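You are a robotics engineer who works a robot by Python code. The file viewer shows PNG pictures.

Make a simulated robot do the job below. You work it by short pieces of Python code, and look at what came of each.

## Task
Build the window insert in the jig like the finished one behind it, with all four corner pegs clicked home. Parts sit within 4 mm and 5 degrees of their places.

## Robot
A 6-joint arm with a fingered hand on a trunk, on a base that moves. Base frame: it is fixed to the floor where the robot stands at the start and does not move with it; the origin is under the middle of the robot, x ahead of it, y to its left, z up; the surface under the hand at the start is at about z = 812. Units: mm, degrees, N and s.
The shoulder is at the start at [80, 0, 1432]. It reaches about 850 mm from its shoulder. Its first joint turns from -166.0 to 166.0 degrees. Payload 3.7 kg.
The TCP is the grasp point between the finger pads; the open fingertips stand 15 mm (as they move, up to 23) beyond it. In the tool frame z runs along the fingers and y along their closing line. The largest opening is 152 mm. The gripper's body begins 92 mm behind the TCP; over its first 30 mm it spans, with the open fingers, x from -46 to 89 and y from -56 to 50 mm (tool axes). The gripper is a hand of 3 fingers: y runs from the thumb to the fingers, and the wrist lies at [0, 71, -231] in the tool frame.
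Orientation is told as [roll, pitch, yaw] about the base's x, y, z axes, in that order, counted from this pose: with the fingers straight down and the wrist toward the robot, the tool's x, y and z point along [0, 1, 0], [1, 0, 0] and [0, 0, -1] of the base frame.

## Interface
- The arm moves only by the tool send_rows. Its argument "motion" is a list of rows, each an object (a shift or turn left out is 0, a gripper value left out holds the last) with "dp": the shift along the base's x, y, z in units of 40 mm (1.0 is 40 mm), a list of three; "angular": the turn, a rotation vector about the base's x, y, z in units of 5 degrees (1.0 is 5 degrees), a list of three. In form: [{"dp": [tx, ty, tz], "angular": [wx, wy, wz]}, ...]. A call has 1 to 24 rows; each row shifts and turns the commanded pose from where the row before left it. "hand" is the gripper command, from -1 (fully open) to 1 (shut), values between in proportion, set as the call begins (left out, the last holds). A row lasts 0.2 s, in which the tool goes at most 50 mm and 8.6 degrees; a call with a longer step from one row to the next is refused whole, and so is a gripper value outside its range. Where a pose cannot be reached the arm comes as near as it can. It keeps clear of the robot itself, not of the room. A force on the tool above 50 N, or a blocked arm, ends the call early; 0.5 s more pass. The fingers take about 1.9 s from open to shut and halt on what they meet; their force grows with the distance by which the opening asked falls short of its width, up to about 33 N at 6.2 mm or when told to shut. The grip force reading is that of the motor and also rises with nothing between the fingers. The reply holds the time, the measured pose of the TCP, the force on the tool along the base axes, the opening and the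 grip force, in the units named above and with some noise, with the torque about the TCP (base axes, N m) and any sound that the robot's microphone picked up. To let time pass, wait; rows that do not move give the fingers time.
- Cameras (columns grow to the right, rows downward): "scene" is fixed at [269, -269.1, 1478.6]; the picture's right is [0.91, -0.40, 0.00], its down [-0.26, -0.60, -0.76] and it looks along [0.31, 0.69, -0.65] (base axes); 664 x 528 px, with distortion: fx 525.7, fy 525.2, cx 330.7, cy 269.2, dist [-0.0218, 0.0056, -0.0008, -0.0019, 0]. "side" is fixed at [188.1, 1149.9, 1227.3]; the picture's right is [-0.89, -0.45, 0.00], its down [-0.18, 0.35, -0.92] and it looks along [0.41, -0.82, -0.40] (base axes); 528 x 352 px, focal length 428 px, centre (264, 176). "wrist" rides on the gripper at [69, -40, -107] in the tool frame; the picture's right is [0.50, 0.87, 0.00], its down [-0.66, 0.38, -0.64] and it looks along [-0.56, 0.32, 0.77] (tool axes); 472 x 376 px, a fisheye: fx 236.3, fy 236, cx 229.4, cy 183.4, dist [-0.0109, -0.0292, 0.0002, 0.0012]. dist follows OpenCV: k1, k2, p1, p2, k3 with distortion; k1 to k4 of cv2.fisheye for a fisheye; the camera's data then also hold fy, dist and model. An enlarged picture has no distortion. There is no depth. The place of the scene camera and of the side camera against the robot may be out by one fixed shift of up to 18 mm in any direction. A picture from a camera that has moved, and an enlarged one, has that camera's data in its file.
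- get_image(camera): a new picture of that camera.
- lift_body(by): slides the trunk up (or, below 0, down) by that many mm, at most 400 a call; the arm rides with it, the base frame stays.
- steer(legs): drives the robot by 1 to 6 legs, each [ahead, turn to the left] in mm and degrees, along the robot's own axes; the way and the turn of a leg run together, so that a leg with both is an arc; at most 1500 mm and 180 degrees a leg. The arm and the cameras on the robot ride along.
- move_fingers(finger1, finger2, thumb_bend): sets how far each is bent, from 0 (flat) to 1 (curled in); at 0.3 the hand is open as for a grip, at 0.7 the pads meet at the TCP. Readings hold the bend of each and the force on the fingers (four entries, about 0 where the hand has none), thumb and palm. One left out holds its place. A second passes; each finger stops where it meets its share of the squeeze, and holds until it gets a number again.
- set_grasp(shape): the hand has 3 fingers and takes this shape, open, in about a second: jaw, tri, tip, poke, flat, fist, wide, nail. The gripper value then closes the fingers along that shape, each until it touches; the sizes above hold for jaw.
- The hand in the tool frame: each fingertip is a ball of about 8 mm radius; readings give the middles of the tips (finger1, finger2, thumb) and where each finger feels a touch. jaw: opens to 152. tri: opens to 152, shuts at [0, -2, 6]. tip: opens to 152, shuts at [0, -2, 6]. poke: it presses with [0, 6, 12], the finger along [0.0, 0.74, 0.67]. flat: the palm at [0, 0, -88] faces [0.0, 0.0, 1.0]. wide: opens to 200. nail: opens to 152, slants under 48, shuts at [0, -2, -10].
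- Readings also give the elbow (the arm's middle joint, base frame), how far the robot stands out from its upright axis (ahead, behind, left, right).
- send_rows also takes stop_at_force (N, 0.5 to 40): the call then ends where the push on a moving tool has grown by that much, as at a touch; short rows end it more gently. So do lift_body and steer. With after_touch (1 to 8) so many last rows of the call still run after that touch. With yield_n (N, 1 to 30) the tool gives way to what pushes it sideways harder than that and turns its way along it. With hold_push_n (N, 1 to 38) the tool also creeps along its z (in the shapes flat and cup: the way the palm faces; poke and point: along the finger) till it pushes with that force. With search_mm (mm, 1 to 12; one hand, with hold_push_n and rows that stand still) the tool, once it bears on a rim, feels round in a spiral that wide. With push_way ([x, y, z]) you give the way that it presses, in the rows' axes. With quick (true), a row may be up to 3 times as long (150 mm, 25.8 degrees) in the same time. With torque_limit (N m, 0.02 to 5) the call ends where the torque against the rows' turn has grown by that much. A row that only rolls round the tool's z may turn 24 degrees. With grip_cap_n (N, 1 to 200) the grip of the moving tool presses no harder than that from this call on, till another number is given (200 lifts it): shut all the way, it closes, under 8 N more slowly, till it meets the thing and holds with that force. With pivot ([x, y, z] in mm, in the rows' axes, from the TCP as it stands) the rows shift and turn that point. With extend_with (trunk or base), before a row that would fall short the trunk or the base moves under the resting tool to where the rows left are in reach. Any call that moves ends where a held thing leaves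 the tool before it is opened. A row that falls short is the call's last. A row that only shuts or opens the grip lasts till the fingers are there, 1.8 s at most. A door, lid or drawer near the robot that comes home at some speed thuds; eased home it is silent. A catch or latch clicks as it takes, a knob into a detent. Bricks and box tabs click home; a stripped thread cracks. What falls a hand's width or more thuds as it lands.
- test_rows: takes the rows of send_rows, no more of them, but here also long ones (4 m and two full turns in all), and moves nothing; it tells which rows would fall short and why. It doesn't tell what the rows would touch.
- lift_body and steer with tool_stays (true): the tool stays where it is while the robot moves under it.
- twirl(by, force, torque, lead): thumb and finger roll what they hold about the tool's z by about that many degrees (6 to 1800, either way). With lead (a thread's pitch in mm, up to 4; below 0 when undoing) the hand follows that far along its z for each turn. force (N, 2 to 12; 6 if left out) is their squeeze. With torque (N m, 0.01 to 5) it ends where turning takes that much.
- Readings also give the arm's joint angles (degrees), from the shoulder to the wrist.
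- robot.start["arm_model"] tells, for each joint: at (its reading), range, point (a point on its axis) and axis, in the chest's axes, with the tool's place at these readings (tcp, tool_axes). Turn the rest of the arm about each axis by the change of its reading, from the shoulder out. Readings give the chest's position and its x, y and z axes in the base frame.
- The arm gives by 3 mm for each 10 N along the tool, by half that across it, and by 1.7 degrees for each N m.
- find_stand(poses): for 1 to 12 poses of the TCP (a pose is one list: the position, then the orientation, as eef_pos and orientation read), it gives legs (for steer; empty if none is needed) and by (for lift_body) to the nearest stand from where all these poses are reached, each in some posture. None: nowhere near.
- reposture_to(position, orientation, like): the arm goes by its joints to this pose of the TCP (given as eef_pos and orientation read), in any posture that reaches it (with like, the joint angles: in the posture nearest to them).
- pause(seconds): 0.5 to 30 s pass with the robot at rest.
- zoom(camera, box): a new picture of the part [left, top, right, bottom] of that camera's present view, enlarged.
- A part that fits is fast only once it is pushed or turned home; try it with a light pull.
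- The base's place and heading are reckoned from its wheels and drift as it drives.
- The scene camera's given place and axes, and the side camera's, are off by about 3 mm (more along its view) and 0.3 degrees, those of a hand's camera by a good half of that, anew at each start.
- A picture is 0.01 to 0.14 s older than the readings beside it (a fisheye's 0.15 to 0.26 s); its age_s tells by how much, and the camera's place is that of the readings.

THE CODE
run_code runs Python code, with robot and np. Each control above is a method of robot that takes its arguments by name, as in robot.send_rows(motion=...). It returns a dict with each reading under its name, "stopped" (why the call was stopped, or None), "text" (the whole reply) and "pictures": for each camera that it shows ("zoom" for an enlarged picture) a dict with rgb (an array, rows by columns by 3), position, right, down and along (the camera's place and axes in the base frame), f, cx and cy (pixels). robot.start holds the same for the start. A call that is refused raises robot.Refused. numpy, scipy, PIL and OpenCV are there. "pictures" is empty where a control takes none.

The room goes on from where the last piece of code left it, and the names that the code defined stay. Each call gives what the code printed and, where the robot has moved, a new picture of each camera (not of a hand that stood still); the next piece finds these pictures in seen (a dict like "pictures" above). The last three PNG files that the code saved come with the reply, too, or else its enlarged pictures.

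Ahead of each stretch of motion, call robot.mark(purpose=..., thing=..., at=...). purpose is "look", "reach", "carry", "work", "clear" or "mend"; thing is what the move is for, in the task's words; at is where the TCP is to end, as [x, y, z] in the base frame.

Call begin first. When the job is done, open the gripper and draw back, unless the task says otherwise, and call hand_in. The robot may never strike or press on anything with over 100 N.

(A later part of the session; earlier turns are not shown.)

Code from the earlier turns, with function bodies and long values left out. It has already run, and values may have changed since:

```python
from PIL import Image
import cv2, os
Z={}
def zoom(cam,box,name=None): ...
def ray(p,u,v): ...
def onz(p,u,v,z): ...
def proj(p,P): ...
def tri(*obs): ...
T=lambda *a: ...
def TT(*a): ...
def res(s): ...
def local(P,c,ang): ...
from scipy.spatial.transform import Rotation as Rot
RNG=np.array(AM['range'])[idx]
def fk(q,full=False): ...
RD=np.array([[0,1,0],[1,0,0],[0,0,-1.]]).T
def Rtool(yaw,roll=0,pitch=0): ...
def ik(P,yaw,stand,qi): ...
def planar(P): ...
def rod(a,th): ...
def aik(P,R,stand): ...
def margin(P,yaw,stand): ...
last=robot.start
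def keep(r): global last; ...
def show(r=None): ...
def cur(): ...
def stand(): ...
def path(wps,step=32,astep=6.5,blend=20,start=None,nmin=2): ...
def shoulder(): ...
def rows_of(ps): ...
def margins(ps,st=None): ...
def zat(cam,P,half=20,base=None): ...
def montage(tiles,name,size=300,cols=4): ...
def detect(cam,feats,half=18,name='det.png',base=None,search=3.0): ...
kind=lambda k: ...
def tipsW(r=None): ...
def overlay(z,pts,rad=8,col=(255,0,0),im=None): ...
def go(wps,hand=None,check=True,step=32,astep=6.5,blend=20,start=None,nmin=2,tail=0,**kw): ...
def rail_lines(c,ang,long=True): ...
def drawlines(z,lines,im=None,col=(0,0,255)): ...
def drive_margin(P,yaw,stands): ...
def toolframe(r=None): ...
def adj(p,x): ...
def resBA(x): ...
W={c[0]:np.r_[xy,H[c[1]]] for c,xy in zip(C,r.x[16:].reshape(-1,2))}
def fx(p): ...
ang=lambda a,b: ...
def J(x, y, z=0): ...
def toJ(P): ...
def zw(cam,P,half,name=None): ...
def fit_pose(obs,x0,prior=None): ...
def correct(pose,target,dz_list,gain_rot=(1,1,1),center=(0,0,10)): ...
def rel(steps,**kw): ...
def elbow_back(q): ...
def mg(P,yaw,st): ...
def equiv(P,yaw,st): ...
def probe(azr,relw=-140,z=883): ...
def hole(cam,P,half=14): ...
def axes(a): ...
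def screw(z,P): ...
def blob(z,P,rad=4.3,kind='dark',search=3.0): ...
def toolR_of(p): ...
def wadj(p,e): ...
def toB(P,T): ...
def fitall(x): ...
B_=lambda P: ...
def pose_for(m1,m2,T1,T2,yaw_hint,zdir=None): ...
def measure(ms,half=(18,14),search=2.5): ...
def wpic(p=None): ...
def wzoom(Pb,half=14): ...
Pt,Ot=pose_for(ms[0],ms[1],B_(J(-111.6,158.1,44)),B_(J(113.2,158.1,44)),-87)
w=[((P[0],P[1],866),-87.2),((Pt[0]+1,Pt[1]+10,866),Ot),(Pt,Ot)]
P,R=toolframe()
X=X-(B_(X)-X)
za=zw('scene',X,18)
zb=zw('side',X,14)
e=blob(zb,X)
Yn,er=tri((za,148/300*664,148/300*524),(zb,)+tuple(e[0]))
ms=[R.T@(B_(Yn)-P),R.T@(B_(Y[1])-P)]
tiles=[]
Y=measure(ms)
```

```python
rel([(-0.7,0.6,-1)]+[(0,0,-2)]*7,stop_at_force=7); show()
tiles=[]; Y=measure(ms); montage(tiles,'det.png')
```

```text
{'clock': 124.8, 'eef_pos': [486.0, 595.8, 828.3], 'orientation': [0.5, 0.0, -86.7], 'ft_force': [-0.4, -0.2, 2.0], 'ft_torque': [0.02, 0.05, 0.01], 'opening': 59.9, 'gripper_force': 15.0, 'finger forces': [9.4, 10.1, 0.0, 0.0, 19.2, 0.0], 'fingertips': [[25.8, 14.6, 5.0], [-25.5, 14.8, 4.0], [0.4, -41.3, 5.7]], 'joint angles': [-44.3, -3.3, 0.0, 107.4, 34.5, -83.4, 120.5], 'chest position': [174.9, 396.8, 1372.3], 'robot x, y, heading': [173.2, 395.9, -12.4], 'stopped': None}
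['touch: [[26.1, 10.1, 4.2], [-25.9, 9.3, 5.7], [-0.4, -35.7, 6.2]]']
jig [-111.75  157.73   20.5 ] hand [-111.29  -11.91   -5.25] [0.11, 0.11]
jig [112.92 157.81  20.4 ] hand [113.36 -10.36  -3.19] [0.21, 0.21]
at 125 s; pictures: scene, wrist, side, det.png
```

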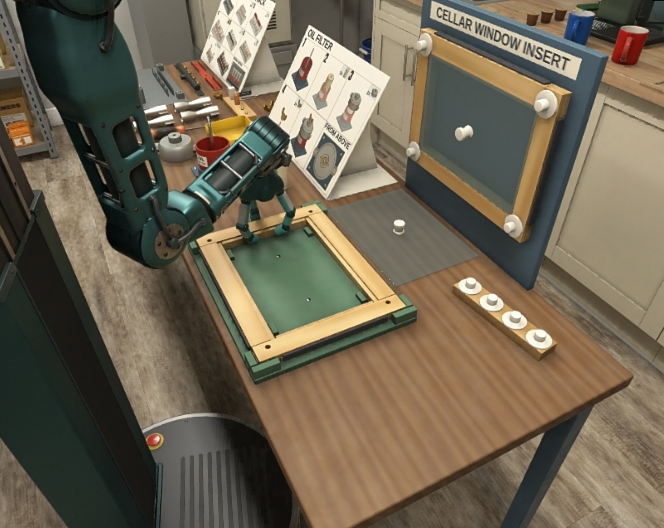

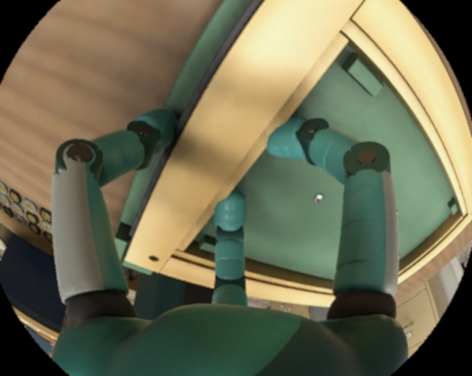

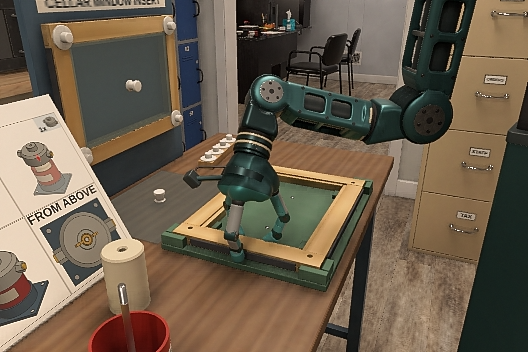

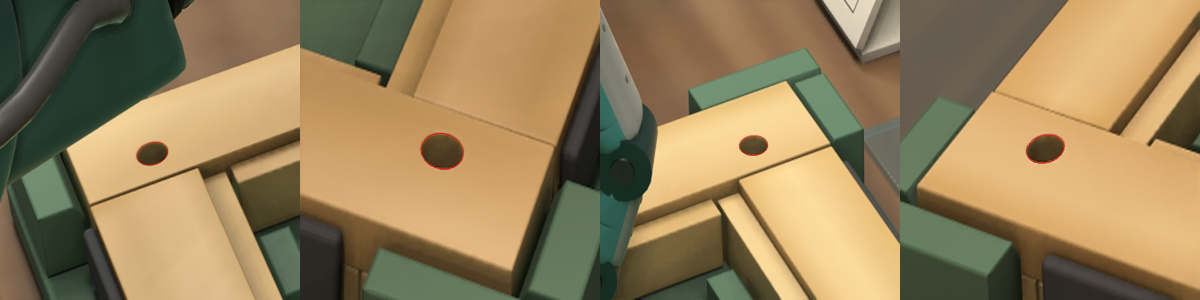

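```python
st0=stand()
def info(P,yaw,sz):
    st=st0[:3]+(sz,); q,L=aik(P,Rtool(yaw),st)
    if q is None: return 'X'
    return '%d/e%d/b%d'%(min(np.min(q-RNG[:,0]),np.min(RNG[:,1]-q)),q[2],elbow_back(q))
HJ={'nn':(-111.7,-157.6),'fn':(113.1,-158.0),'nf':(-111.75,157.7),'ff':(112.9,157.8)}
for sz in(1300,1340,1372,1400,1430,1460):
    print('sz',sz)
    print('  pane',[info(B_(W['knob'])*[1,1,0]+[0,0,818],y,sz) for y in(130,150,170)],'place',[info(B_(J(0,0,0))*[1,1,0]+[0,0,865],y,sz) for y in(130,150,170)])
    for k in('p1','p2','p3','p4'): print('  ',k,[info(B_(W[k])*[1,1,0]+[0,0,837],y,sz) for y in(120,130,140,150)])
    for k,h in HJ.items():
        P=B_(J(*h))*[1,1,0]+[0,0,872]; az=np.degrees(np.arctan2(*(P-shoulder())[[1,0]]))
        print('  ',k,round(az),[(int(round(az+r)),info(P,az+r,sz)) for r in(85,95,105,120,135,150,165)])
z=zw('side',W['knob']-[0,0,12],14,'kn'); z2=zw('scene',W['p2']-[0,0,10],18,'pg'); z3=zw('side',W['p1']-[0,0,10],12,'pg2')
for q in(z,z2,z3): print(q['f']/((W['knob' if q is z else 'p2' if q is z2 else 'p1']-q['position'])@q['along']))
```

```text
sz 1300
  pane ['30/e61/b-191', '39/e70/b-177', '20/e75/b-169'] place ['0/e133/b-6', '9/e137/b10', '6/e140/b26']
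   p1 ['35/e66/b-226', '36/e70/b-218', '26/e73/b-211', '14/e75/b-206']
   p2 ['41/e60/b-243', '32/e63/b-235', '21/e66/b-229', '9/e68/b-224']
   p3 ['41/e50/b-263', '29/e54/b-255', '17/e57/b-248', '4/e58/b-244']
   p4 ['29/e31/b-291', '28/e38/b-281', '14/e42/b-274', '0/e43/b-270']
   nn -34 [(51, '-21/e142/b34'), (61, '-15/e143/b46'), (71, '-10/e145/b60'), (86, '-1/e148/b81'), (101, '-3/e150/b102'), (116, '-5/e152/b122'), (131, '-6/e153/b134')]
   fn -13 [(72, '-9/e103/b-144'), (82, '-3/e106/b-134'), (92, '1/e109/b-124'), (107, '8/e113/b-109'), (122, '15/e116/b-96'), (137, '19/e119/b-85'), (152, '6/e121/b-78')]
   nf 61 [(146, '-16/e128/b-1'), (156, '-11/e130/b0'), (166, '-5/e132/b0'), (181, '2/e135/b0'), (196, '8/e138/b0'), (211, '6/e140/b2'), (226, '4/e142/b6')]
   ff 34 [(119, '-5/e91/b-103'), (129, '0/e94/b-97'), (139, '5/e98/b-91'), (154, '12/e102/b-84'), (169, '18/e106/b-79'), (184, '20/e109/b-77'), (199, '6/e111/b-77')]
sz 1340
  pane ['37/e51/b-193', '46/e61/b-176', '23/e67/b-167'] place ['7/e127/b8', '16/e130/b25', '13/e133/b43']
   p1 ['42/e58/b-225', '41/e62/b-216', '29/e65/b-209', '17/e67/b-203']
   p2 ['48/e50/b-245', '37/e54/b-235', '24/e58/b-228', '11/e60/b-223']
   p3 ['35/e37/b-270', '34/e43/b-259', '20/e47/b-251', '6/e49/b-247']
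   p4 ['X', 'X', '19/e22/b-291', '1/e26/b-283']
   nn -34 [(51, '-14/e135/b57'), (61, '-8/e137/b69'), (71, '-2/e138/b82'), (86, '6/e140/b102'), (101, '4/e142/b123'), (116, '2/e144/b141'), (131, '1/e145/b152')]
   fn -13 [(72, '-3/e98/b-131'), (82, '1/e100/b-120'), (92, '7/e103/b-109'), (107, '15/e107/b-93'), (122, '22/e111/b-79'), (137, '23/e113/b-67'), (152, '8/e115/b-60')]
   nf 61 [(146, '-10/e122/b0'), (156, '-4/e124/b0'), (166, '0/e126/b0'), (181, '9/e129/b0'), (196, '14/e132/b1'), (211, '12/e134/b4'), (226, '9/e135/b10')]
   ff 34 [(119, '0/e85/b-97'), (129, '5/e89/b-90'), (139, '10/e92/b-84'), (154, '18/e97/b-77'), (169, '25/e101/b-71'), (184, '23/e104/b-67'), (199, '8/e105/b-66')]
sz 1372
  pane ['38/e40/b-201', '50/e52/b-181', '27/e59/b-170'] place ['12/e121/b15', '21/e125/b33', '19/e127/b51']
   p1 ['47/e49/b-230', '45/e54/b-219', '32/e57/b-211', '19/e59/b-205']
   p2 ['37/e39/b-253', '41/e45/b-242', '28/e49/b-233', '13/e51/b-227']
   p3 ['X', '26/e28/b-274', '25/e34/b-262', '8/e37/b-256']
   p4 ['X', 'X', 'X', 'X']
   nn -34 [(51, '-9/e129/b68'), (61, '-3/e131/b80'), (71, '2/e132/b93'), (86, '12/e134/b112'), (101, '10/e136/b132'), (116, '9/e137/b149'), (131, '8/e138/b159')]
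   fn -13 [(72, '1/e92/b-123'), (82, '6/e95/b-112'), (92, '12/e98/b-101'), (107, '20/e102/b-84'), (122, '28/e106/b-69'), (137, '25/e108/b-57'), (152, '9/e110/b-50')]
   nf 61 [(146, '-5/e116/b0'), (156, '0/e118/b0'), (166, '6/e120/b0'), (181, '15/e123/b0'), (196, '20/e126/b2'), (211, '18/e128/b6'), (226, '11/e129/b12')]
   ff 34 [(119, '5/e80/b-94'), (129, '10/e83/b-87'), (139, '15/e87/b-81'), (154, '23/e92/b-73'), (169, '31/e95/b-66'), (184, '26/e98/b-62'), (199, '9/e100/b-61')]
sz 1400
  pane ['16/e18/b-225', '39/e41/b-190', '30/e50/b-177'] place ['17/e116/b19', '27/e119/b37', '24/e122/b55']
   p1 ['36/e38/b-241', '42/e44/b-227', '36/e48/b-218', '22/e51/b-211']
   p2 ['15/e17/b-280', '29/e31/b-256', '33/e37/b-244', '16/e40/b-237']
   p3 ['X', 'X', 'X', 'X']
   p4 ['X', 'X', 'X', 'X']
   nn -34 [(51, '-4/e124/b74'), (61, '1/e125/b86'), (71, '7/e126/b98'), (86, '18/e128/b117'), (101, '16/e130/b136'), (116, '14/e132/b152'), (131, '14/e132/b161')]
   fn -13 [(72, '5/e87/b-120'), (82, '10/e90/b-108'), (92, '16/e93/b-96'), (107, '25/e97/b-79'), (122, '33/e101/b-64'), (137, '28/e103/b-52'), (152, '10/e105/b-44')]
   nf 61 [(146, '-1/e111/b0'), (156, '4/e113/b0'), (166, '10/e115/b0'), (181, '20/e118/b0'), (196, '25/e121/b2'), (211, '24/e122/b6'), (226, '13/e124/b13')]
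   ff 34 [(119, '9/e74/b-93'), (129, '14/e78/b-86'), (139, '20/e82/b-79'), (154, '28/e86/b-71'), (169, '36/e90/b-64'), (184, '28/e93/b-59'), (199, '10/e95/b-58')]
sz 1430
  pane ['X', 'X', '34/e36/b-192'] place ['22/e110/b21', '33/e113/b39', '31/e115/b56']
   p1 ['X', '24/e26/b-250', '32/e34/b-234', '27/e39/b-225']
   p2 ['X', 'X', 'X', 'X']
   p3 ['X', 'X', 'X', 'X']
   p4 ['X', 'X', 'X', 'X']
   nn -34 [(51, '0/e117/b77'), (61, '6/e119/b88'), (71, '12/e120/b100'), (86, '23/e122/b118'), (101, '22/e124/b136'), (116, '21/e125/b151'), (131, '20/e126/b159')]
   fn -13 [(72, '10/e81/b-119'), (82, '15/e84/b-107'), (92, '21/e87/b-95'), (107, '30/e91/b-77'), (122, '39/e95/b-61'), (137, '31/e97/b-49'), (152, '12/e99/b-40')]
   nf 61 [(146, '3/e105/b0'), (156, '9/e107/b0'), (166, '15/e109/b0'), (181, '25/e112/b0'), (196, '32/e114/b2'), (211, '30/e116/b7'), (226, '15/e117/b14')]
   ff 34 [(119, '14/e67/b-94'), (129, '19/e71/b-86'), (139, '25/e75/b-79'), (154, '33/e80/b-70'), (169, '41/e84/b-63'), (184, '31/e87/b-58'), (199, '12/e89/b-56')]
sz 1460
  pane ['X', 'X', 'X'] place ['27/e103/b20', '40/e106/b38', '34/e109/b55']
   p1 ['X', 'X', 'X', 'X']
   p2 ['X', 'X', 'X', 'X']
   p3 ['X', 'X', 'X', 'X']
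   p4 ['X', 'X', 'X', 'X']
   nn -34 [(51, '5/e111/b76'), (61, '11/e112/b87'), (71, '17/e113/b98'), (86, '28/e115/b116'), (101, '29/e117/b133'), (116, '28/e118/b148'), (131, '25/e119/b155')]
   fn -13 [(72, '15/e74/b-121'), (82, '20/e77/b-109'), (92, '26/e80/b-96'), (107, '35/e84/b-78'), (122, '44/e88/b-62'), (137, '34/e91/b-49'), (152, '14/e92/b-41')]
   nf 61 [(146, '8/e99/b0'), (156, '14/e101/b0'), (166, '20/e103/b0'), (181, '30/e105/b0'), (196, '38/e108/b2'), (211, '36/e110/b7'), (226, '17/e111/b14')]
   ff 34 [(119, '20/e59/b-98'), (129, '25/e63/b-89'), (139, '30/e67/b-81'), (154, '38/e73/b-72'), (169, '47/e77/b-64'), (184, '34/e80/b-59'), (199, '14/e82/b-57')]
5.811030575470886
8.165033836684797
5.6307789231194585
at 125 s; pictures: 251_zoom.png, 252_zoom.png, 253_zoom.png
```

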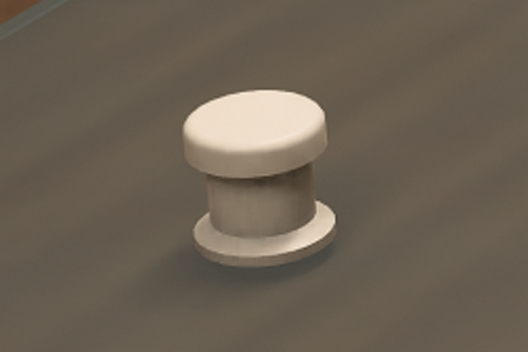

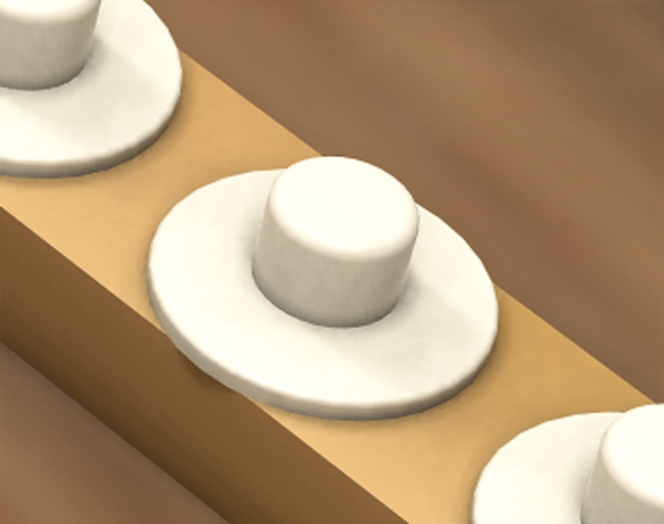

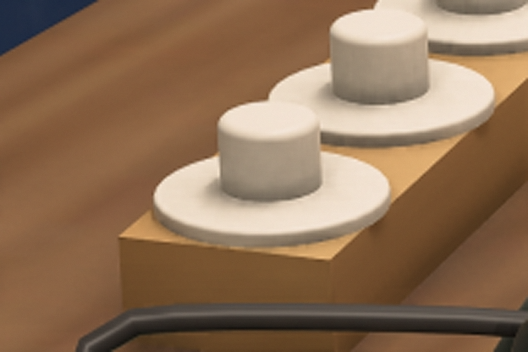

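```python
P,O=cur()
robot.mark(purpose='clear',thing='second short rail',at=[float(P[0]),float(P[1]),876])
rel([(0,0,0)]*4+[(0,0,8),(0,0,20),(0,0,20)],hand=-0.1); show()
zp=fx(Z['pane'])
tk=B_(W['knob']); print(tk)
def cross_path(P0,y0,P1,y1,tilt,n=24,peak=.45,width=.5,lift=10):
    w=np.ones(n); w[[0,-1]]=.35; w[[1,-2]]=.75; s=np.r_[0,np.cumsum(w)]/w.sum(); out=[]; sh=shoulder()
    for u in s:
        b=np.sin(np.pi/2*(u/peak if u<peak else (1-u)/(1-peak)))**2
        p=P0+(P1-P0)*u+[0,0,lift*b]; az=np.arctan2(p[1]-sh[1],p[0]-sh[0])
        Rm=Rot.from_rotvec(np.radians(tilt*b)*np.array([np.sin(az),-np.cos(az),0]))*Rot.from_euler('z',y0+(y1-y0)*u,degrees=True)
        out.append(np.r_[p,Rm.as_euler('xyz',degrees=True)])
    return np.array(out)
P,O=cur()
for tilt in(15,20,25,30):
    ps=cross_path(P,O[2],np.array([tk[0]-3,tk[1],892]),150,tilt); print(tilt,margins(ps))
for nm,pc in(('a',(662,639)),('b',(860,651)),('c',(878,365)),('d',(678,354))):
    Z['pc'+nm]=zw('scene',np.r_[np.array(pc)-[3.5,-1],806],12)
montage([Z['pc'+k]['rgb'][:,70:594] for k in 'abcd'],'det.png',size=524,cols=2)
```

```text
{'clock': 127.5, 'eef_pos': [490.4, 595.2, 874.0], 'orientation': [0.6, -0.1, -86.7], 'ft_force': [0.8, -0.1, -0.2], 'ft_torque': [0.01, -0.01, 0.06], 'opening': 84.9, 'gripper_force': 0.1, 'finger forces': [0.0, 0.1, 0.0, 0.0, 0.0, 0.1], 'fingertips': [[43.9, 24.8, 5.5], [-43.8, 24.7, 5.7], [-1.2, -50.8, 5.9]], 'joint angles': [-44.1, -1.7, 0.0, 115.8, 34.2, -91.8, 125.9], 'chest position': [175.3, 397.2, 1372.5], 'robot x, y, heading': [173.2, 395.9, -12.4], 'stopped': None}
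[756.78 504.79 825.87]
15 [ 23.  20.  15.   9.   3.  -3.  -8. -13. -17. -20. -22. -22. -22. -19. -16. -12.  -7.  -1.   5.  12.  18.  25.  32.  36.  38.]
20 [ 23.  20.  15.   9.   3.  -2.  -7. -11. -15. -17. -19. -19. -19. -17. -14. -10.  -6.  -0.   6.  12.  19.  25.  32.  36.  38.]
25 [ 23.  20.  16.   9.   4.  -1.  -5.  -9. -12. -14. -15. -16. -15. -14. -12.  -8.  -4.   1.   7.  13.  19.  25.  32.  36.  38.]
30 [ 23.  20.  16.  10.   5.   0.  -4.  -7.  -9. -10. -11. -11. -11. -10.  -9.  -6.  -2.   2.   7.  13.  19.  25.  32.  36.  38.]
at 128 s; pictures: scene, wrist, side, det.png
```

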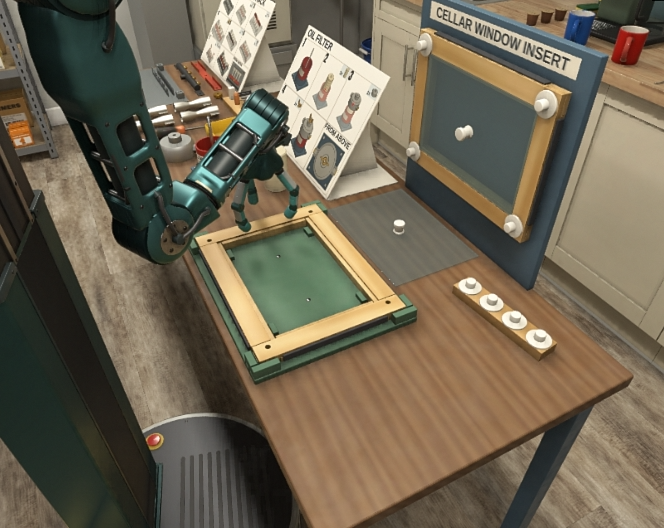

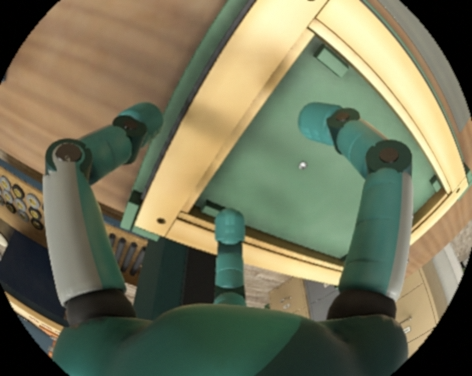

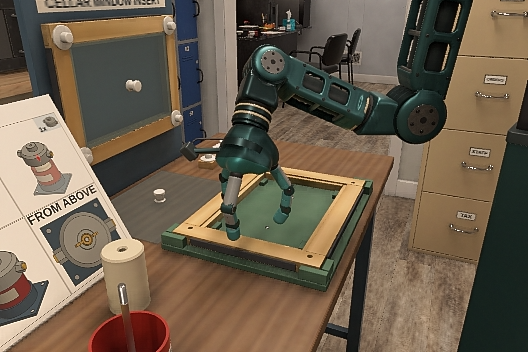

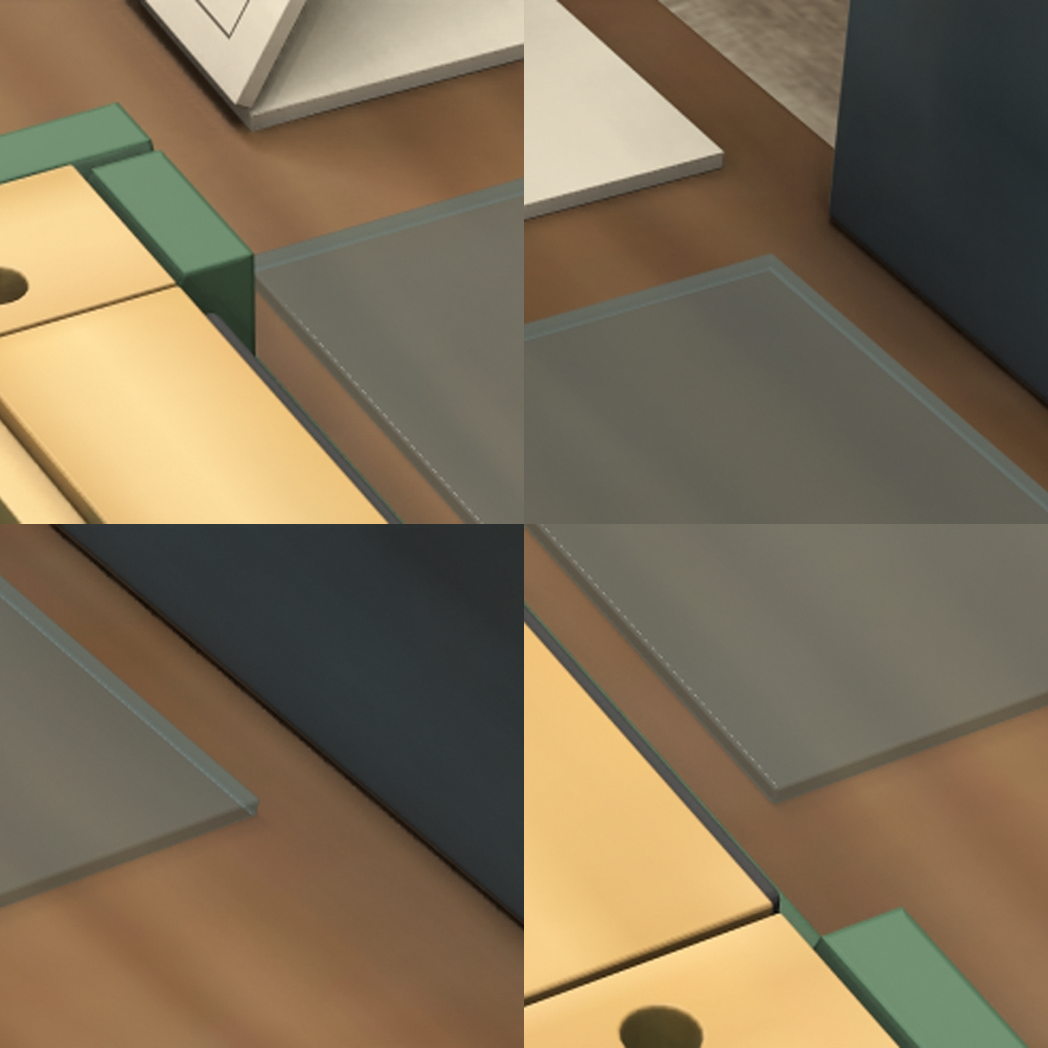

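```python
PCs={'a':onz(Z['pca'],70+254,258,806.9),'b':onz(Z['pcb'],70+772-524,254,806.9),'c':onz(Z['pcc'],70+258,801-524,806.9),'d':onz(Z['pcd'],70+778-524,790-524,806.9)}
for k,v in PCs.items(): print(k,toJ(v)-toJ(W['knob']))
print(ang(PCs['d'],PCs['c']),ang(PCs['c'],PCs['b'])-90,ang(PCs['a'],PCs['b']),ang(PCs['d'],PCs['a'])-90)
def fkB(q,st=None):
    st=st or stand(); Rz=rod([0,0,1],np.radians(st[2])); p,R=fk(q); return Rz@p+[st[0],st[1],st[3]],Rz@R
def joint_path(P1,y1,n=24,j5=-108,d2=0,d3=0):
    P,R=toolframe(); st=stand(); qa=aik(P,R,st)[0]; qb=aik(P1,Rtool(y1),st)[0]
    w=np.ones(n); w[[0,-1]]=.35; w[[1,-2]]=.75; s=np.r_[0,np.cumsum(w)]/w.sum(); out=[]
    for u in s:
        b=np.sin(np.pi*u)**1.5; q=qa+(qb-qa)*u; q[4]+=b*(j5-q[4]); q[1]+=b*d2; q[2]+=b*d3
        p,R=fkB(q); out.append(np.r_[p,Rot.from_matrix(R@RD.T).as_euler('xyz',degrees=True)])
    out=np.array(out); out[:,:3]+=np.outer(1-s,P-out[0,:3])+np.outer(s,P1-out[-1,:3])
    return out
for d2,d3 in((0,0),(3,-6),(6,-10)):
    ps=joint_path(np.array([tk[0]-3,tk[1],892]),150,d2=d2,d3=d3)
    print(d2,d3,margins(ps))
    for p in ps[::3]:
        R=Rtool(p[5],p[3],p[4]); pts=p[:3]+np.array([[30,18,14],[-30,18,14],[0,-35,14],[95,-55,-118],[60,35,-50],[-60,35,-50],[0,-70,-50]])@R.T
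        print('   ',p[:3],np.degrees(np.arccos(np.clip(-R[2,2],-1,1))).round(),'lowest',pts[:,2].min().round(),'max x',pts[:,0].max().round(),'max y',pts[:,1].max().round())
```

```text
a [-98.47 143.2  -22.5 ]
b [ 98.54 143.03 -22.5 ]
c [  98.72 -145.53  -22.5 ]
d [ -99.64 -145.31  -22.5 ]
3.1269165298306705 3.2255140449852036 3.138291961366842 2.957398526762489
code75:11: RuntimeWarning: invalid value encountered in scalar power
  b=np.sin(np.pi*u)**1.5; q=qa+(qb-qa)*u; q[4]+=b*(j5-q[4]); q[1]+=b*d2; q[2]+=b*d3
numpy/linalg/_linalg.py:2431: RuntimeWarning: invalid value encountered in det
  r = _umath_linalg.det(a, signature=signature)
Traceback (most recent call last):
  File "code75", line 16, in <module>
    ps=joint_path(np.array([tk[0]-3,tk[1],892]),150,d2=d2,d3=d3)
  File "code75", line 12, in joint_path
    p,R=fkB(q); out.append(np.r_[p,Rot.from_matrix(R@RD.T).as_euler('xyz',degrees=True)])
                                   ~~~~~~~~~~~~~~~^^^^^^^^
numpy.linalg.LinAlgError: SVD did not converge
at 128 s; pictures: none, as the robot has not moved
```

```python
def joint_path(P1,y1,n=24,j5=-108,d2=0,d3=0):
    P,R=toolframe(); st=stand(); qa=aik(P,R,st)[0]; qb=aik(P1,Rtool(y1),st)[0]
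    w=np.ones(n); w[[0,-1]]=.35; w[[1,-2]]=.75; s=np.r_[0,np.cumsum(w)]/w.sum(); out=[]
    for u in s:
        b=abs(np.sin(np.pi*u))**1.5; q=qa+(qb-qa)*u; q[4]+=b*(j5-q[4]); q[1]+=b*d2; q[2]+=b*d3
        p,R=fkB(q); out.append(np.r_[p,Rot.from_matrix(R@RD.T).as_euler('xyz',degrees=True)])
    out=np.array(out); out[:,:3]+=np.outer(1-s,P-out[0,:3])+np.outer(s,P1-out[-1,:3])
    return out
for d2,d3 in((0,0),(0,6),(-4,6)):
    ps=joint_path(np.array([tk[0]-3,tk[1],892]),150,d2=d2,d3=d3)
    print(d2,d3,margins(ps))
    for p in ps[::3]:
        R=Rtool(p[5],p[3],p[4]); pts=p[:3]+np.array([[30,18,14],[-30,18,14],[0,-35,14],[95,-55,-118],[60,35,-50],[-60,35,-50],[0,-70,-50]])@R.T
        print('   ',p[:3],np.degrees(np.arccos(np.clip(-R[2,2],-1,1))).round(),'lowest',pts[:,2].min().round(),'max x',pts[:,0].max().round(),'max y',pts[:,1].max().round())
```

```text
0 0 [23. 23. 23. 22. 20. 18. 16. 14. 12. 10.  8.  7.  7.  7.  8. 10. 13. 16. 20. 24. 28. 32. 36. 38. 38.]
    [490.4 595.2 874. ] 1.0 lowest 860.0 max x 581.0 max y 665.0
    [555.58 582.34 870.68] 17.0 lowest 852.0 max x 606.0 max y 674.0
    [621.71 573.63 876.1 ] 33.0 lowest 849.0 max x 657.0 max y 686.0
    [658.54 580.95 879.73] 40.0 lowest 848.0 max x 682.0 max y 668.0
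    [676.34 595.64 879.87] 40.0 lowest 847.0 max x 711.0 max y 644.0
    [689.4  605.73 880.8 ] 38.0 lowest 848.0 max x 733.0 max y 641.0
    [707.69 596.92 881.64] 32.0 lowest 853.0 max x 750.0 max y 621.0
    [735.08 555.66 883.49] 17.0 lowest 864.0 max x 777.0 max y 604.0
    [753.78 504.79 892.  ] 0.0 lowest 878.0 max x 814.0 max y 574.0
0 6 [23. 23. 23. 22. 20. 18. 16. 14. 12. 10.  8.  7.  7.  7.  8. 10. 13. 16. 20. 24. 28. 32. 36. 38. 38.]
    [490.4 595.2 874. ] 1.0 lowest 860.0 max x 581.0 max y 665.0
    [557.87 583.67 876.  ] 18.0 lowest 857.0 max x 608.0 max y 674.0
    [629.17 577.72 895.83] 36.0 lowest 869.0 max x 664.0 max y 687.0
    [670.49 587.09 912.89] 45.0 lowest 880.0 max x 694.0 max y 671.0
    [690.82 602.6  917.89] 46.0 lowest 883.0 max x 725.0 max y 648.0
    [703.17 611.91 913.05] 43.0 lowest 880.0 max x 741.0 max y 647.0
    [717.2 600.9 900.8] 35.0 lowest 873.0 max x 755.0 max y 625.0
    [738.2  556.87 888.88] 17.0 lowest 869.0 max x 780.0 max y 605.0
    [753.78 504.79 892.  ] 0.0 lowest 878.0 max x 814.0 max y 574.0
-4 6 [23. 23. 23. 22. 20. 18. 16. 14. 12. 10.  8.  7.  7.  7.  8. 10. 13. 16. 20. 24. 28. 32. 36. 38. 38.]
    [490.4 595.2 874. ] 1.0 lowest 860.0 max x 581.0 max y 665.0
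    [553.1  580.9  871.96] 17.0 lowest 853.0 max x 604.0 max y 672.0
    [613.23 568.98 880.15] 34.0 lowest 853.0 max x 649.0 max y 680.0
    [644.91 573.93 885.32] 42.0 lowest 853.0 max x 669.0 max y 660.0
    [661.15 588.32 884.59] 42.0 lowest 851.0 max x 695.0 max y 636.0
    [676.87 600.1  883.07] 40.0 lowest 850.0 max x 718.0 max y 635.0
    [700.55 593.94 881.81] 33.0 lowest 854.0 max x 741.0 max y 618.0
    [733.18 554.92 883.17] 17.0 lowest 864.0 max x 775.0 max y 603.0
    [753.78 504.79 892.  ] 0.0 lowest 878.0 max x 814.0 max y 574.0
at 128 s; pictures: none, as the robot has not moved
```

```python
ps=joint_path(np.array([tk[0]-2,tk[1],896]),150,d2=-2,d3=5)
rows=rows_of(ps); print(max(np.linalg.norm(r['angular'])*5 for r in rows),max(np.linalg.norm(r['dp'])*40 for r in rows))
t_=robot.test_rows(motion=rows)['text']; print(t_); assert 'would fall short' not in t_
robot.mark(purpose='reach',thing='pane',at=[float(tk[0]),float(tk[1]),818.5])
keep(robot.send_rows(motion=rows,hand=0.48,quick=True)); show()
```

```text
12.51584217769491 29.535597018002072
every row is in reach
fingertips at the last pose, as now bent (base frame): [[707.0, 480.0, 890.0], [751.0, 556.0, 890.0], [795.0, 480.0, 890.0]]
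{'clock': 132.9, 'eef_pos': [752.6, 505.7, 895.9], 'orientation': [0.2, 0.0, 150.1], 'ft_force': [0.5, -0.2, 0.5], 'ft_torque': [-0.02, -0.03, 0.01], 'opening': 39.7, 'gripper_force': 0.1, 'finger forces': [0.0, 0.1, 0.0, 0.0, 0.1, 0.0], 'fingertips': [[24.1, 14.0, 6.0], [-24.5, 14.8, 6.1], [-0.8, -27.5, 5.6]], 'joint angles': [-32.9, 30.8, 0.0, 73.3, -30.4, -77.8, -130.4], 'chest position': [175.3, 397.3, 1372.5], 'robot x, y, heading': [173.2, 395.9, -12.4], 'stopped': None}
at 133 s; pictures: scene, wrist, side
```

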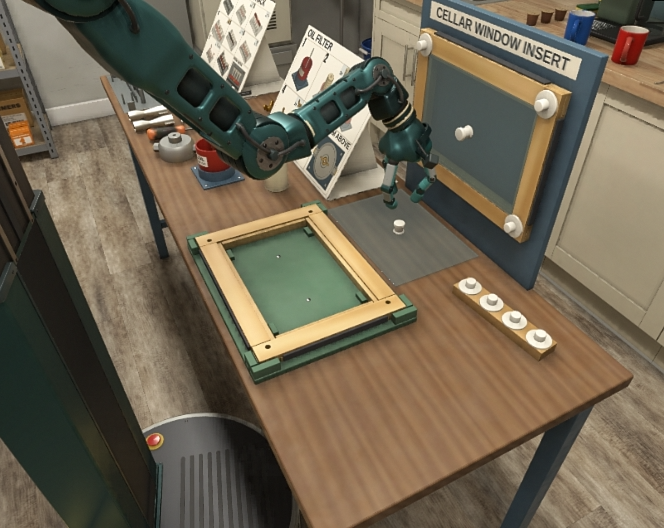

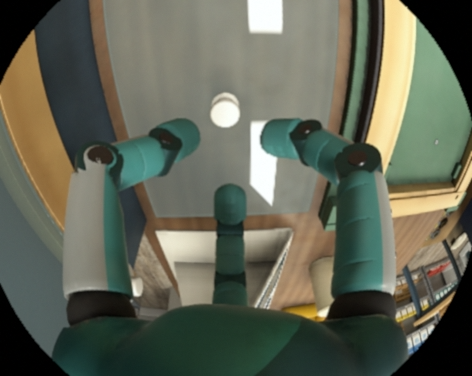

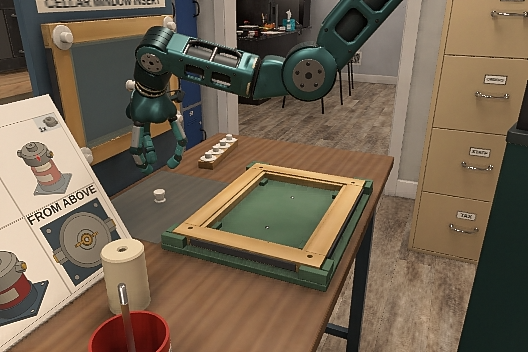

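```python
keep(robot.lift_body(by=-50)); show()
def circ(z,Cc,r,im,col=(255,0,0)):
    a=np.linspace(0,2*np.pi,60); return drawlines(z,[Cc+np.stack([r*np.cos(a),r*np.sin(a),0*a],1)],im,col)
z=wzoom(tk,30); im=z['rgb'].copy(); im=circ(z,tk,11,im); im=circ(z,tk-[0,0,21],12,im,(0,0,255))
Image.fromarray(im).resize((944,944),Image.BICUBIC).save('a.png'); Z['wk']=z
print(proj(z,tk))
```

```text
{'clock': 134.1, 'eef_pos': [751.7, 506.5, 846.4], 'orientation': [0.0, 0.0, 150.1], 'ft_force': [-0.6, -0.2, 0.2], 'ft_torque': [0.03, 0.01, -0.02], 'opening': 39.7, 'gripper_force': 0.0, 'finger forces': [0.0, 0.0, 0.0, 0.1, 0.0, 0.0], 'fingertips': [[24.1, 14.0, 6.0], [-24.5, 14.8, 6.1], [-0.8, -27.5, 5.6]], 'joint angles': [-32.9, 30.7, 0.0, 73.2, -30.5, -77.6, -130.2], 'chest position': [173.9, 397.9, 1324.2], 'robot x, y, heading': [173.2, 395.9, -12.4], 'stopped': None}
[[242.53 228.94]]
at 134 s; pictures: scene, wrist, side, a.png
```

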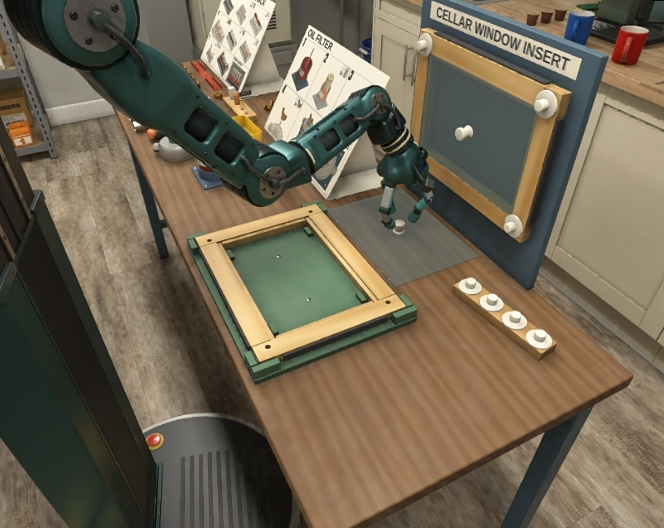

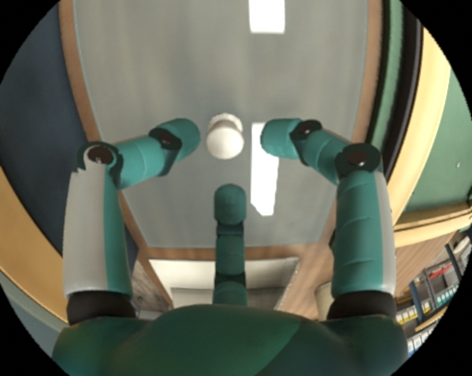

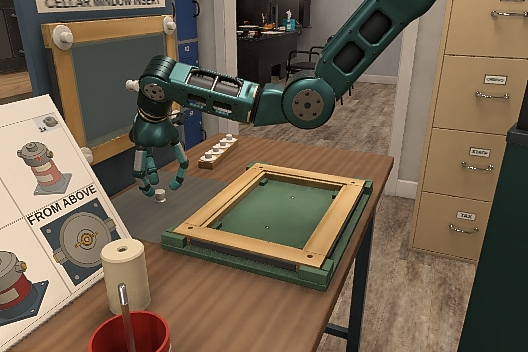

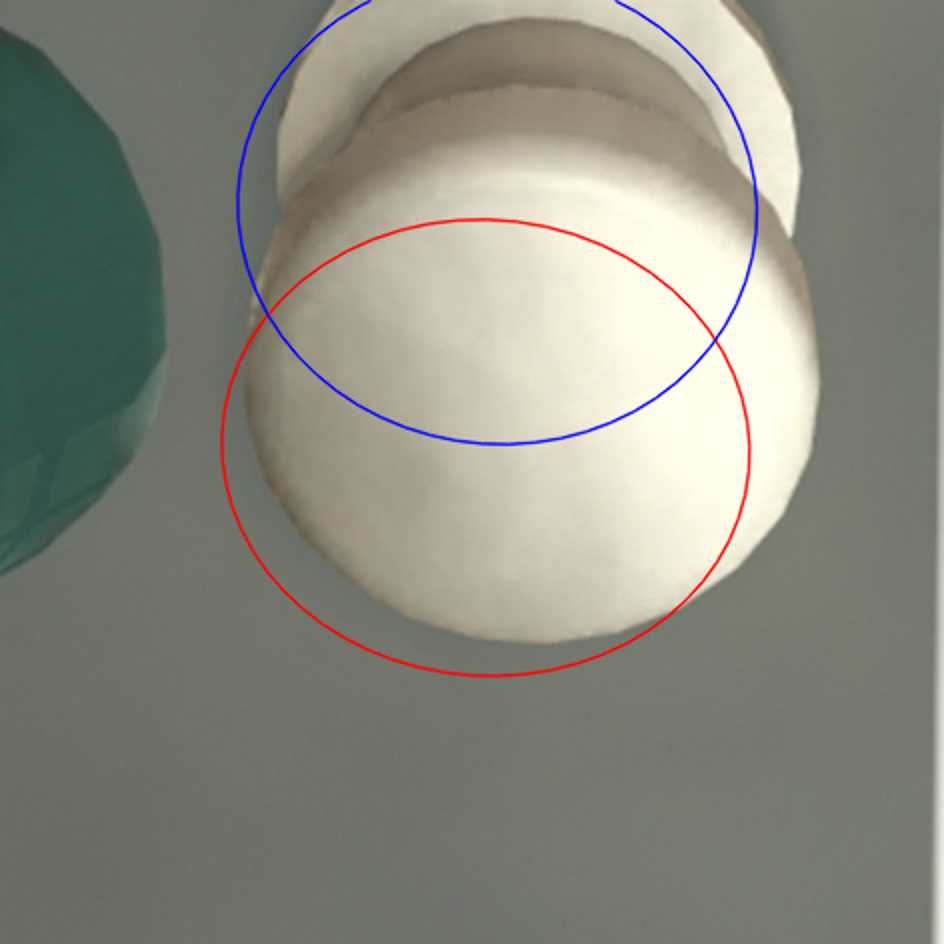

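```python
k2=onz(Z['wk'],533/2,411/2,825.9); print(k2,k2-tk)
go([((k2[0],k2[1],836),150),((k2[0],k2[1],818.8),150)],step=5,blend=3,stop_at_force=4); show()
if last['stopped'] is None:
    keep(robot.send_rows(motion=[{'dp':[0,0,0]}]*6,hand=1,grip_cap_n=15)); show()
```

```text
[754.74 502.53 825.9 ] [-2.03 -2.26  0.03]
{'clock': 135.9, 'eef_pos': [755.2, 502.5, 818.2], 'orientation': [0.0, 0.0, 150.1], 'ft_force': [-0.5, 0.4, 1.8], 'ft_torque': [0.04, -0.01, -0.01], 'opening': 39.8, 'gripper_force': 0.1, 'finger forces': [0.0, 1.9, 0.1, 0.1, 0.1, 0.0], 'fingertips': [[24.1, 14.0, 6.0], [-24.5, 14.8, 6.1], [-0.8, -27.5, 5.6]], 'joint angles': [-32.3, 30.7, 0.0, 67.1, -31.0, -72.1, -127.4], 'chest position': [173.6, 397.9, 1324.3], 'robot x, y, heading': [173.2, 395.9, -12.4], 'stopped': None}
['touch: [-, [-23.2, 13.2, 16.0], -]']
{'clock': 137.6, 'eef_pos': [753.3, 501.2, 818.7], 'orientation': [0.1, 0.0, 150.0], 'ft_force': [-1.0, 0.2, 3.0], 'ft_torque': [0.04, 0.02, 0.01], 'opening': 14.5, 'gripper_force': 11.3, 'finger forces': [3.6, 1.6, 0.1, 0.1, 1.0, 0.0], 'fingertips': [[10.5, 7.3, 6.4], [-16.3, 9.8, 6.8], [0.1, -16.3, 5.5]], 'joint angles': [-32.3, 30.7, 0.0, 67.2, -31.0, -72.3, -127.5], 'chest position': [173.8, 396.3, 1323.5], 'robot x, y, heading': [173.2, 395.9, -12.4], 'stopped': None}
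['mean force: [0.28, 0.23, 2.68]', 'touch: [[9.0, 5.2, 12.6], [-13.5, 5.7, 12.3], [-1.2, -11.3, 2.2]]']
at 138 s; pictures: scene, wrist, side
```

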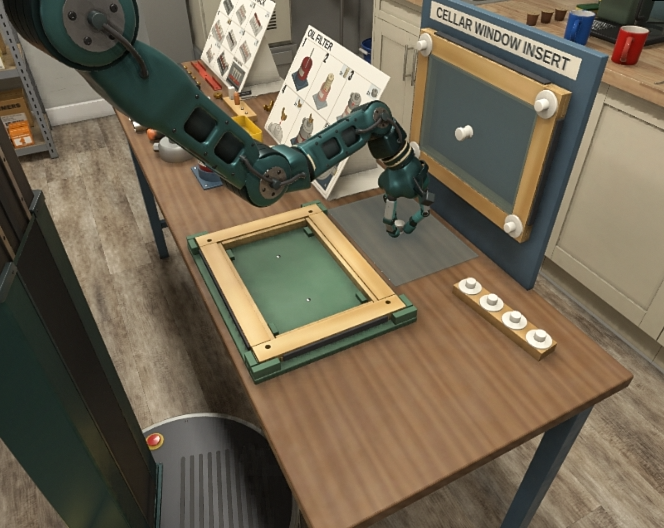

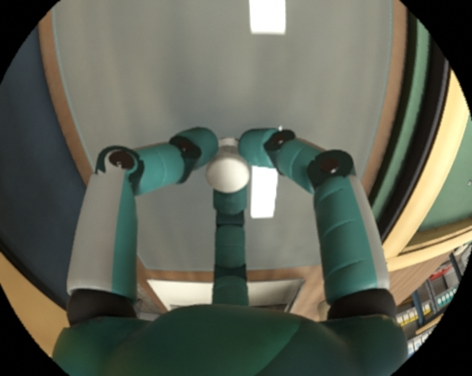

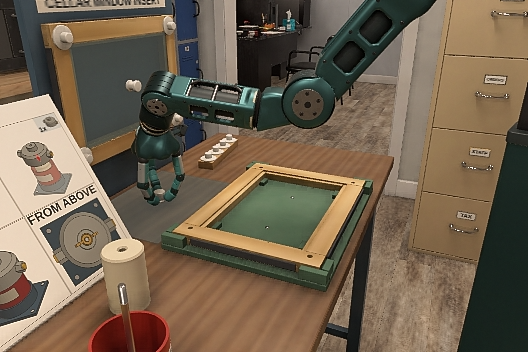

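```python
keep(robot.pause(seconds=0.6)); show()
z=zw('side',W['knob']-[0,0,5],22); Image.fromarray(z['rgb']).save('a.png')
z=zw('scene',W['knob']-[0,0,5],24); Image.fromarray(z['rgb']).save('b.png')
```

```text
{'clock': 138.2, 'eef_pos': [754.9, 501.9, 818.1], 'orientation': [0.1, 0.0, 150.1], 'ft_force': [-0.8, -0.2, 0.0], 'ft_torque': [0.01, 0.02, -0.01], 'opening': 16.0, 'gripper_force': 15.0, 'finger forces': [11.5, 13.8, 0.0, 0.0, 13.5, 0.0], 'fingertips': [[10.4, 5.8, 5.1], [-13.4, 8.5, 5.0], [0.4, -14.7, 4.9]], 'joint angles': [-32.3, 30.6, 0.0, 67.1, -31.1, -72.1, -127.4], 'chest position': [174.8, 397.0, 1323.3], 'robot x, y, heading': [173.2, 395.9, -12.4], 'stopped': None}
['mean force: [-0.67, 0.02, 0.72]', 'touch: [[5.5, 2.7, 5.2], [-10.3, 4.6, 6.2], [-0.7, -11.2, 5.5]]']
at 138 s; pictures: scene, wrist, side, a.png, b.png
```

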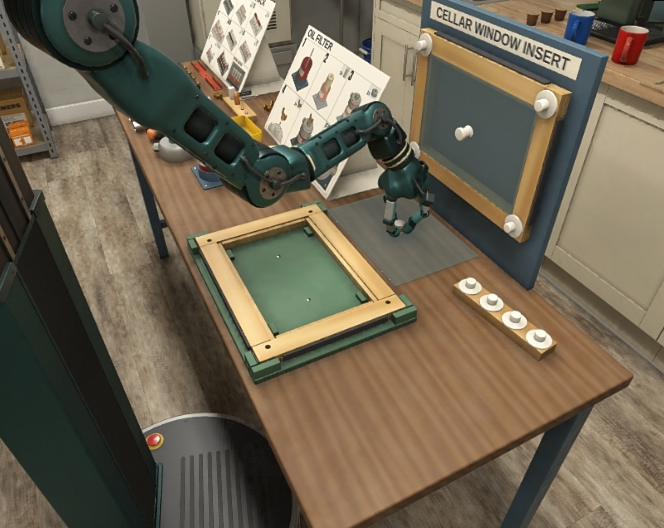

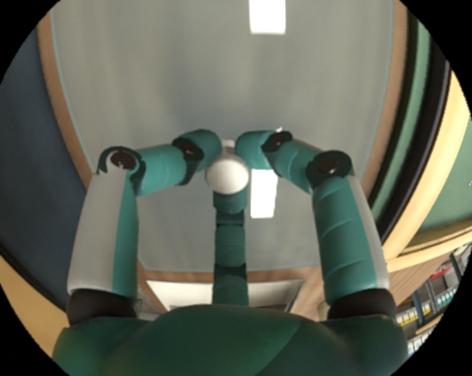

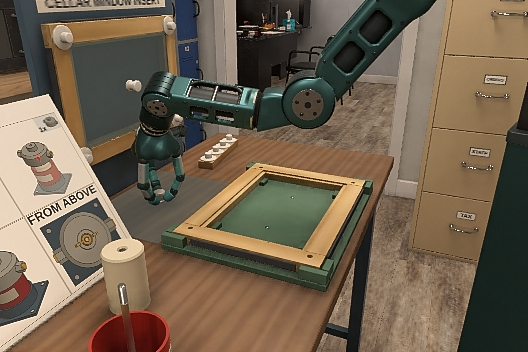

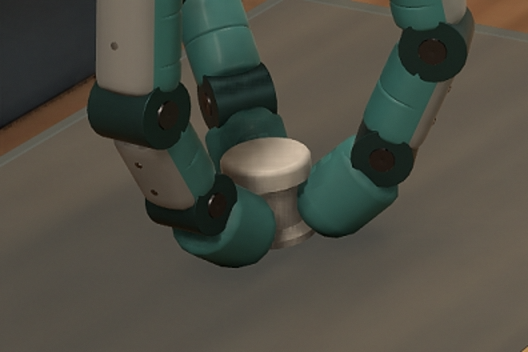

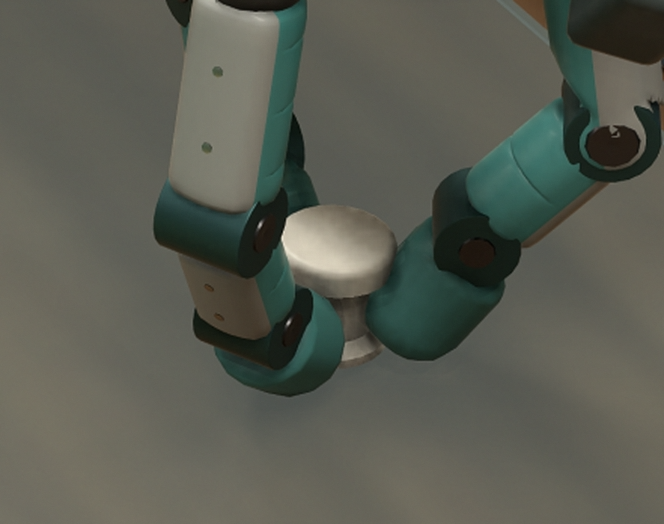

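```python
P,R=toolframe(); Pg,Rg=P.copy(),R.copy()
robot.mark(purpose='carry',thing='pane',at=[float(x) for x in B_(J(0.6,0,16+18.3))])
go([((P[0],P[1],866),150.1)],step=10); show()
P,R=toolframe(); dz=P[2]-Pg[2]
ims=[]
for cam,ks in(('scene','abcd'),('side','abcd')):
    for k in ks:
        X=PCs[k]+[0,0,dz]; z=zw(cam,X,12 if cam=='scene' else 10); Z['q'+cam+k]=z
        im=overlay(z,[X],rad=1.0); h,w=im.shape[:2]; im=im[:,(w-h)//2:(w+h)//2].copy(); cv2.putText(im,cam+k,(8,34),0,1.1,(255,0,255),2); ims.append(im)
montage(ims,'det.png',size=350)
```

```text
{'clock': 139.9, 'eef_pos': [755.3, 502.0, 866.8], 'orientation': [0.1, 0.0, 150.1], 'ft_force': [1.3, -0.6, -2.5], 'ft_torque': [-0.04, 0.0, -0.01], 'opening': 15.9, 'gripper_force': 15.2, 'finger forces': [11.3, 12.8, 0.0, 0.0, 13.3, 0.1], 'fingertips': [[10.4, 5.8, 5.1], [-13.4, 8.5, 5.0], [0.4, -14.7, 4.9]], 'joint angles': [-32.3, 31.5, 0.0, 76.1, -29.8, -80.6, -132.6], 'chest position': [174.8, 396.8, 1324.7], 'robot x, y, heading': [173.2, 395.9, -12.4], 'stopped': None}
['touch: [[5.3, 3.3, 5.1], [-10.6, 3.7, 4.8], [-0.5, -9.7, 4.4]]']
at 140 s; pictures: scene, wrist, side, det.png
```

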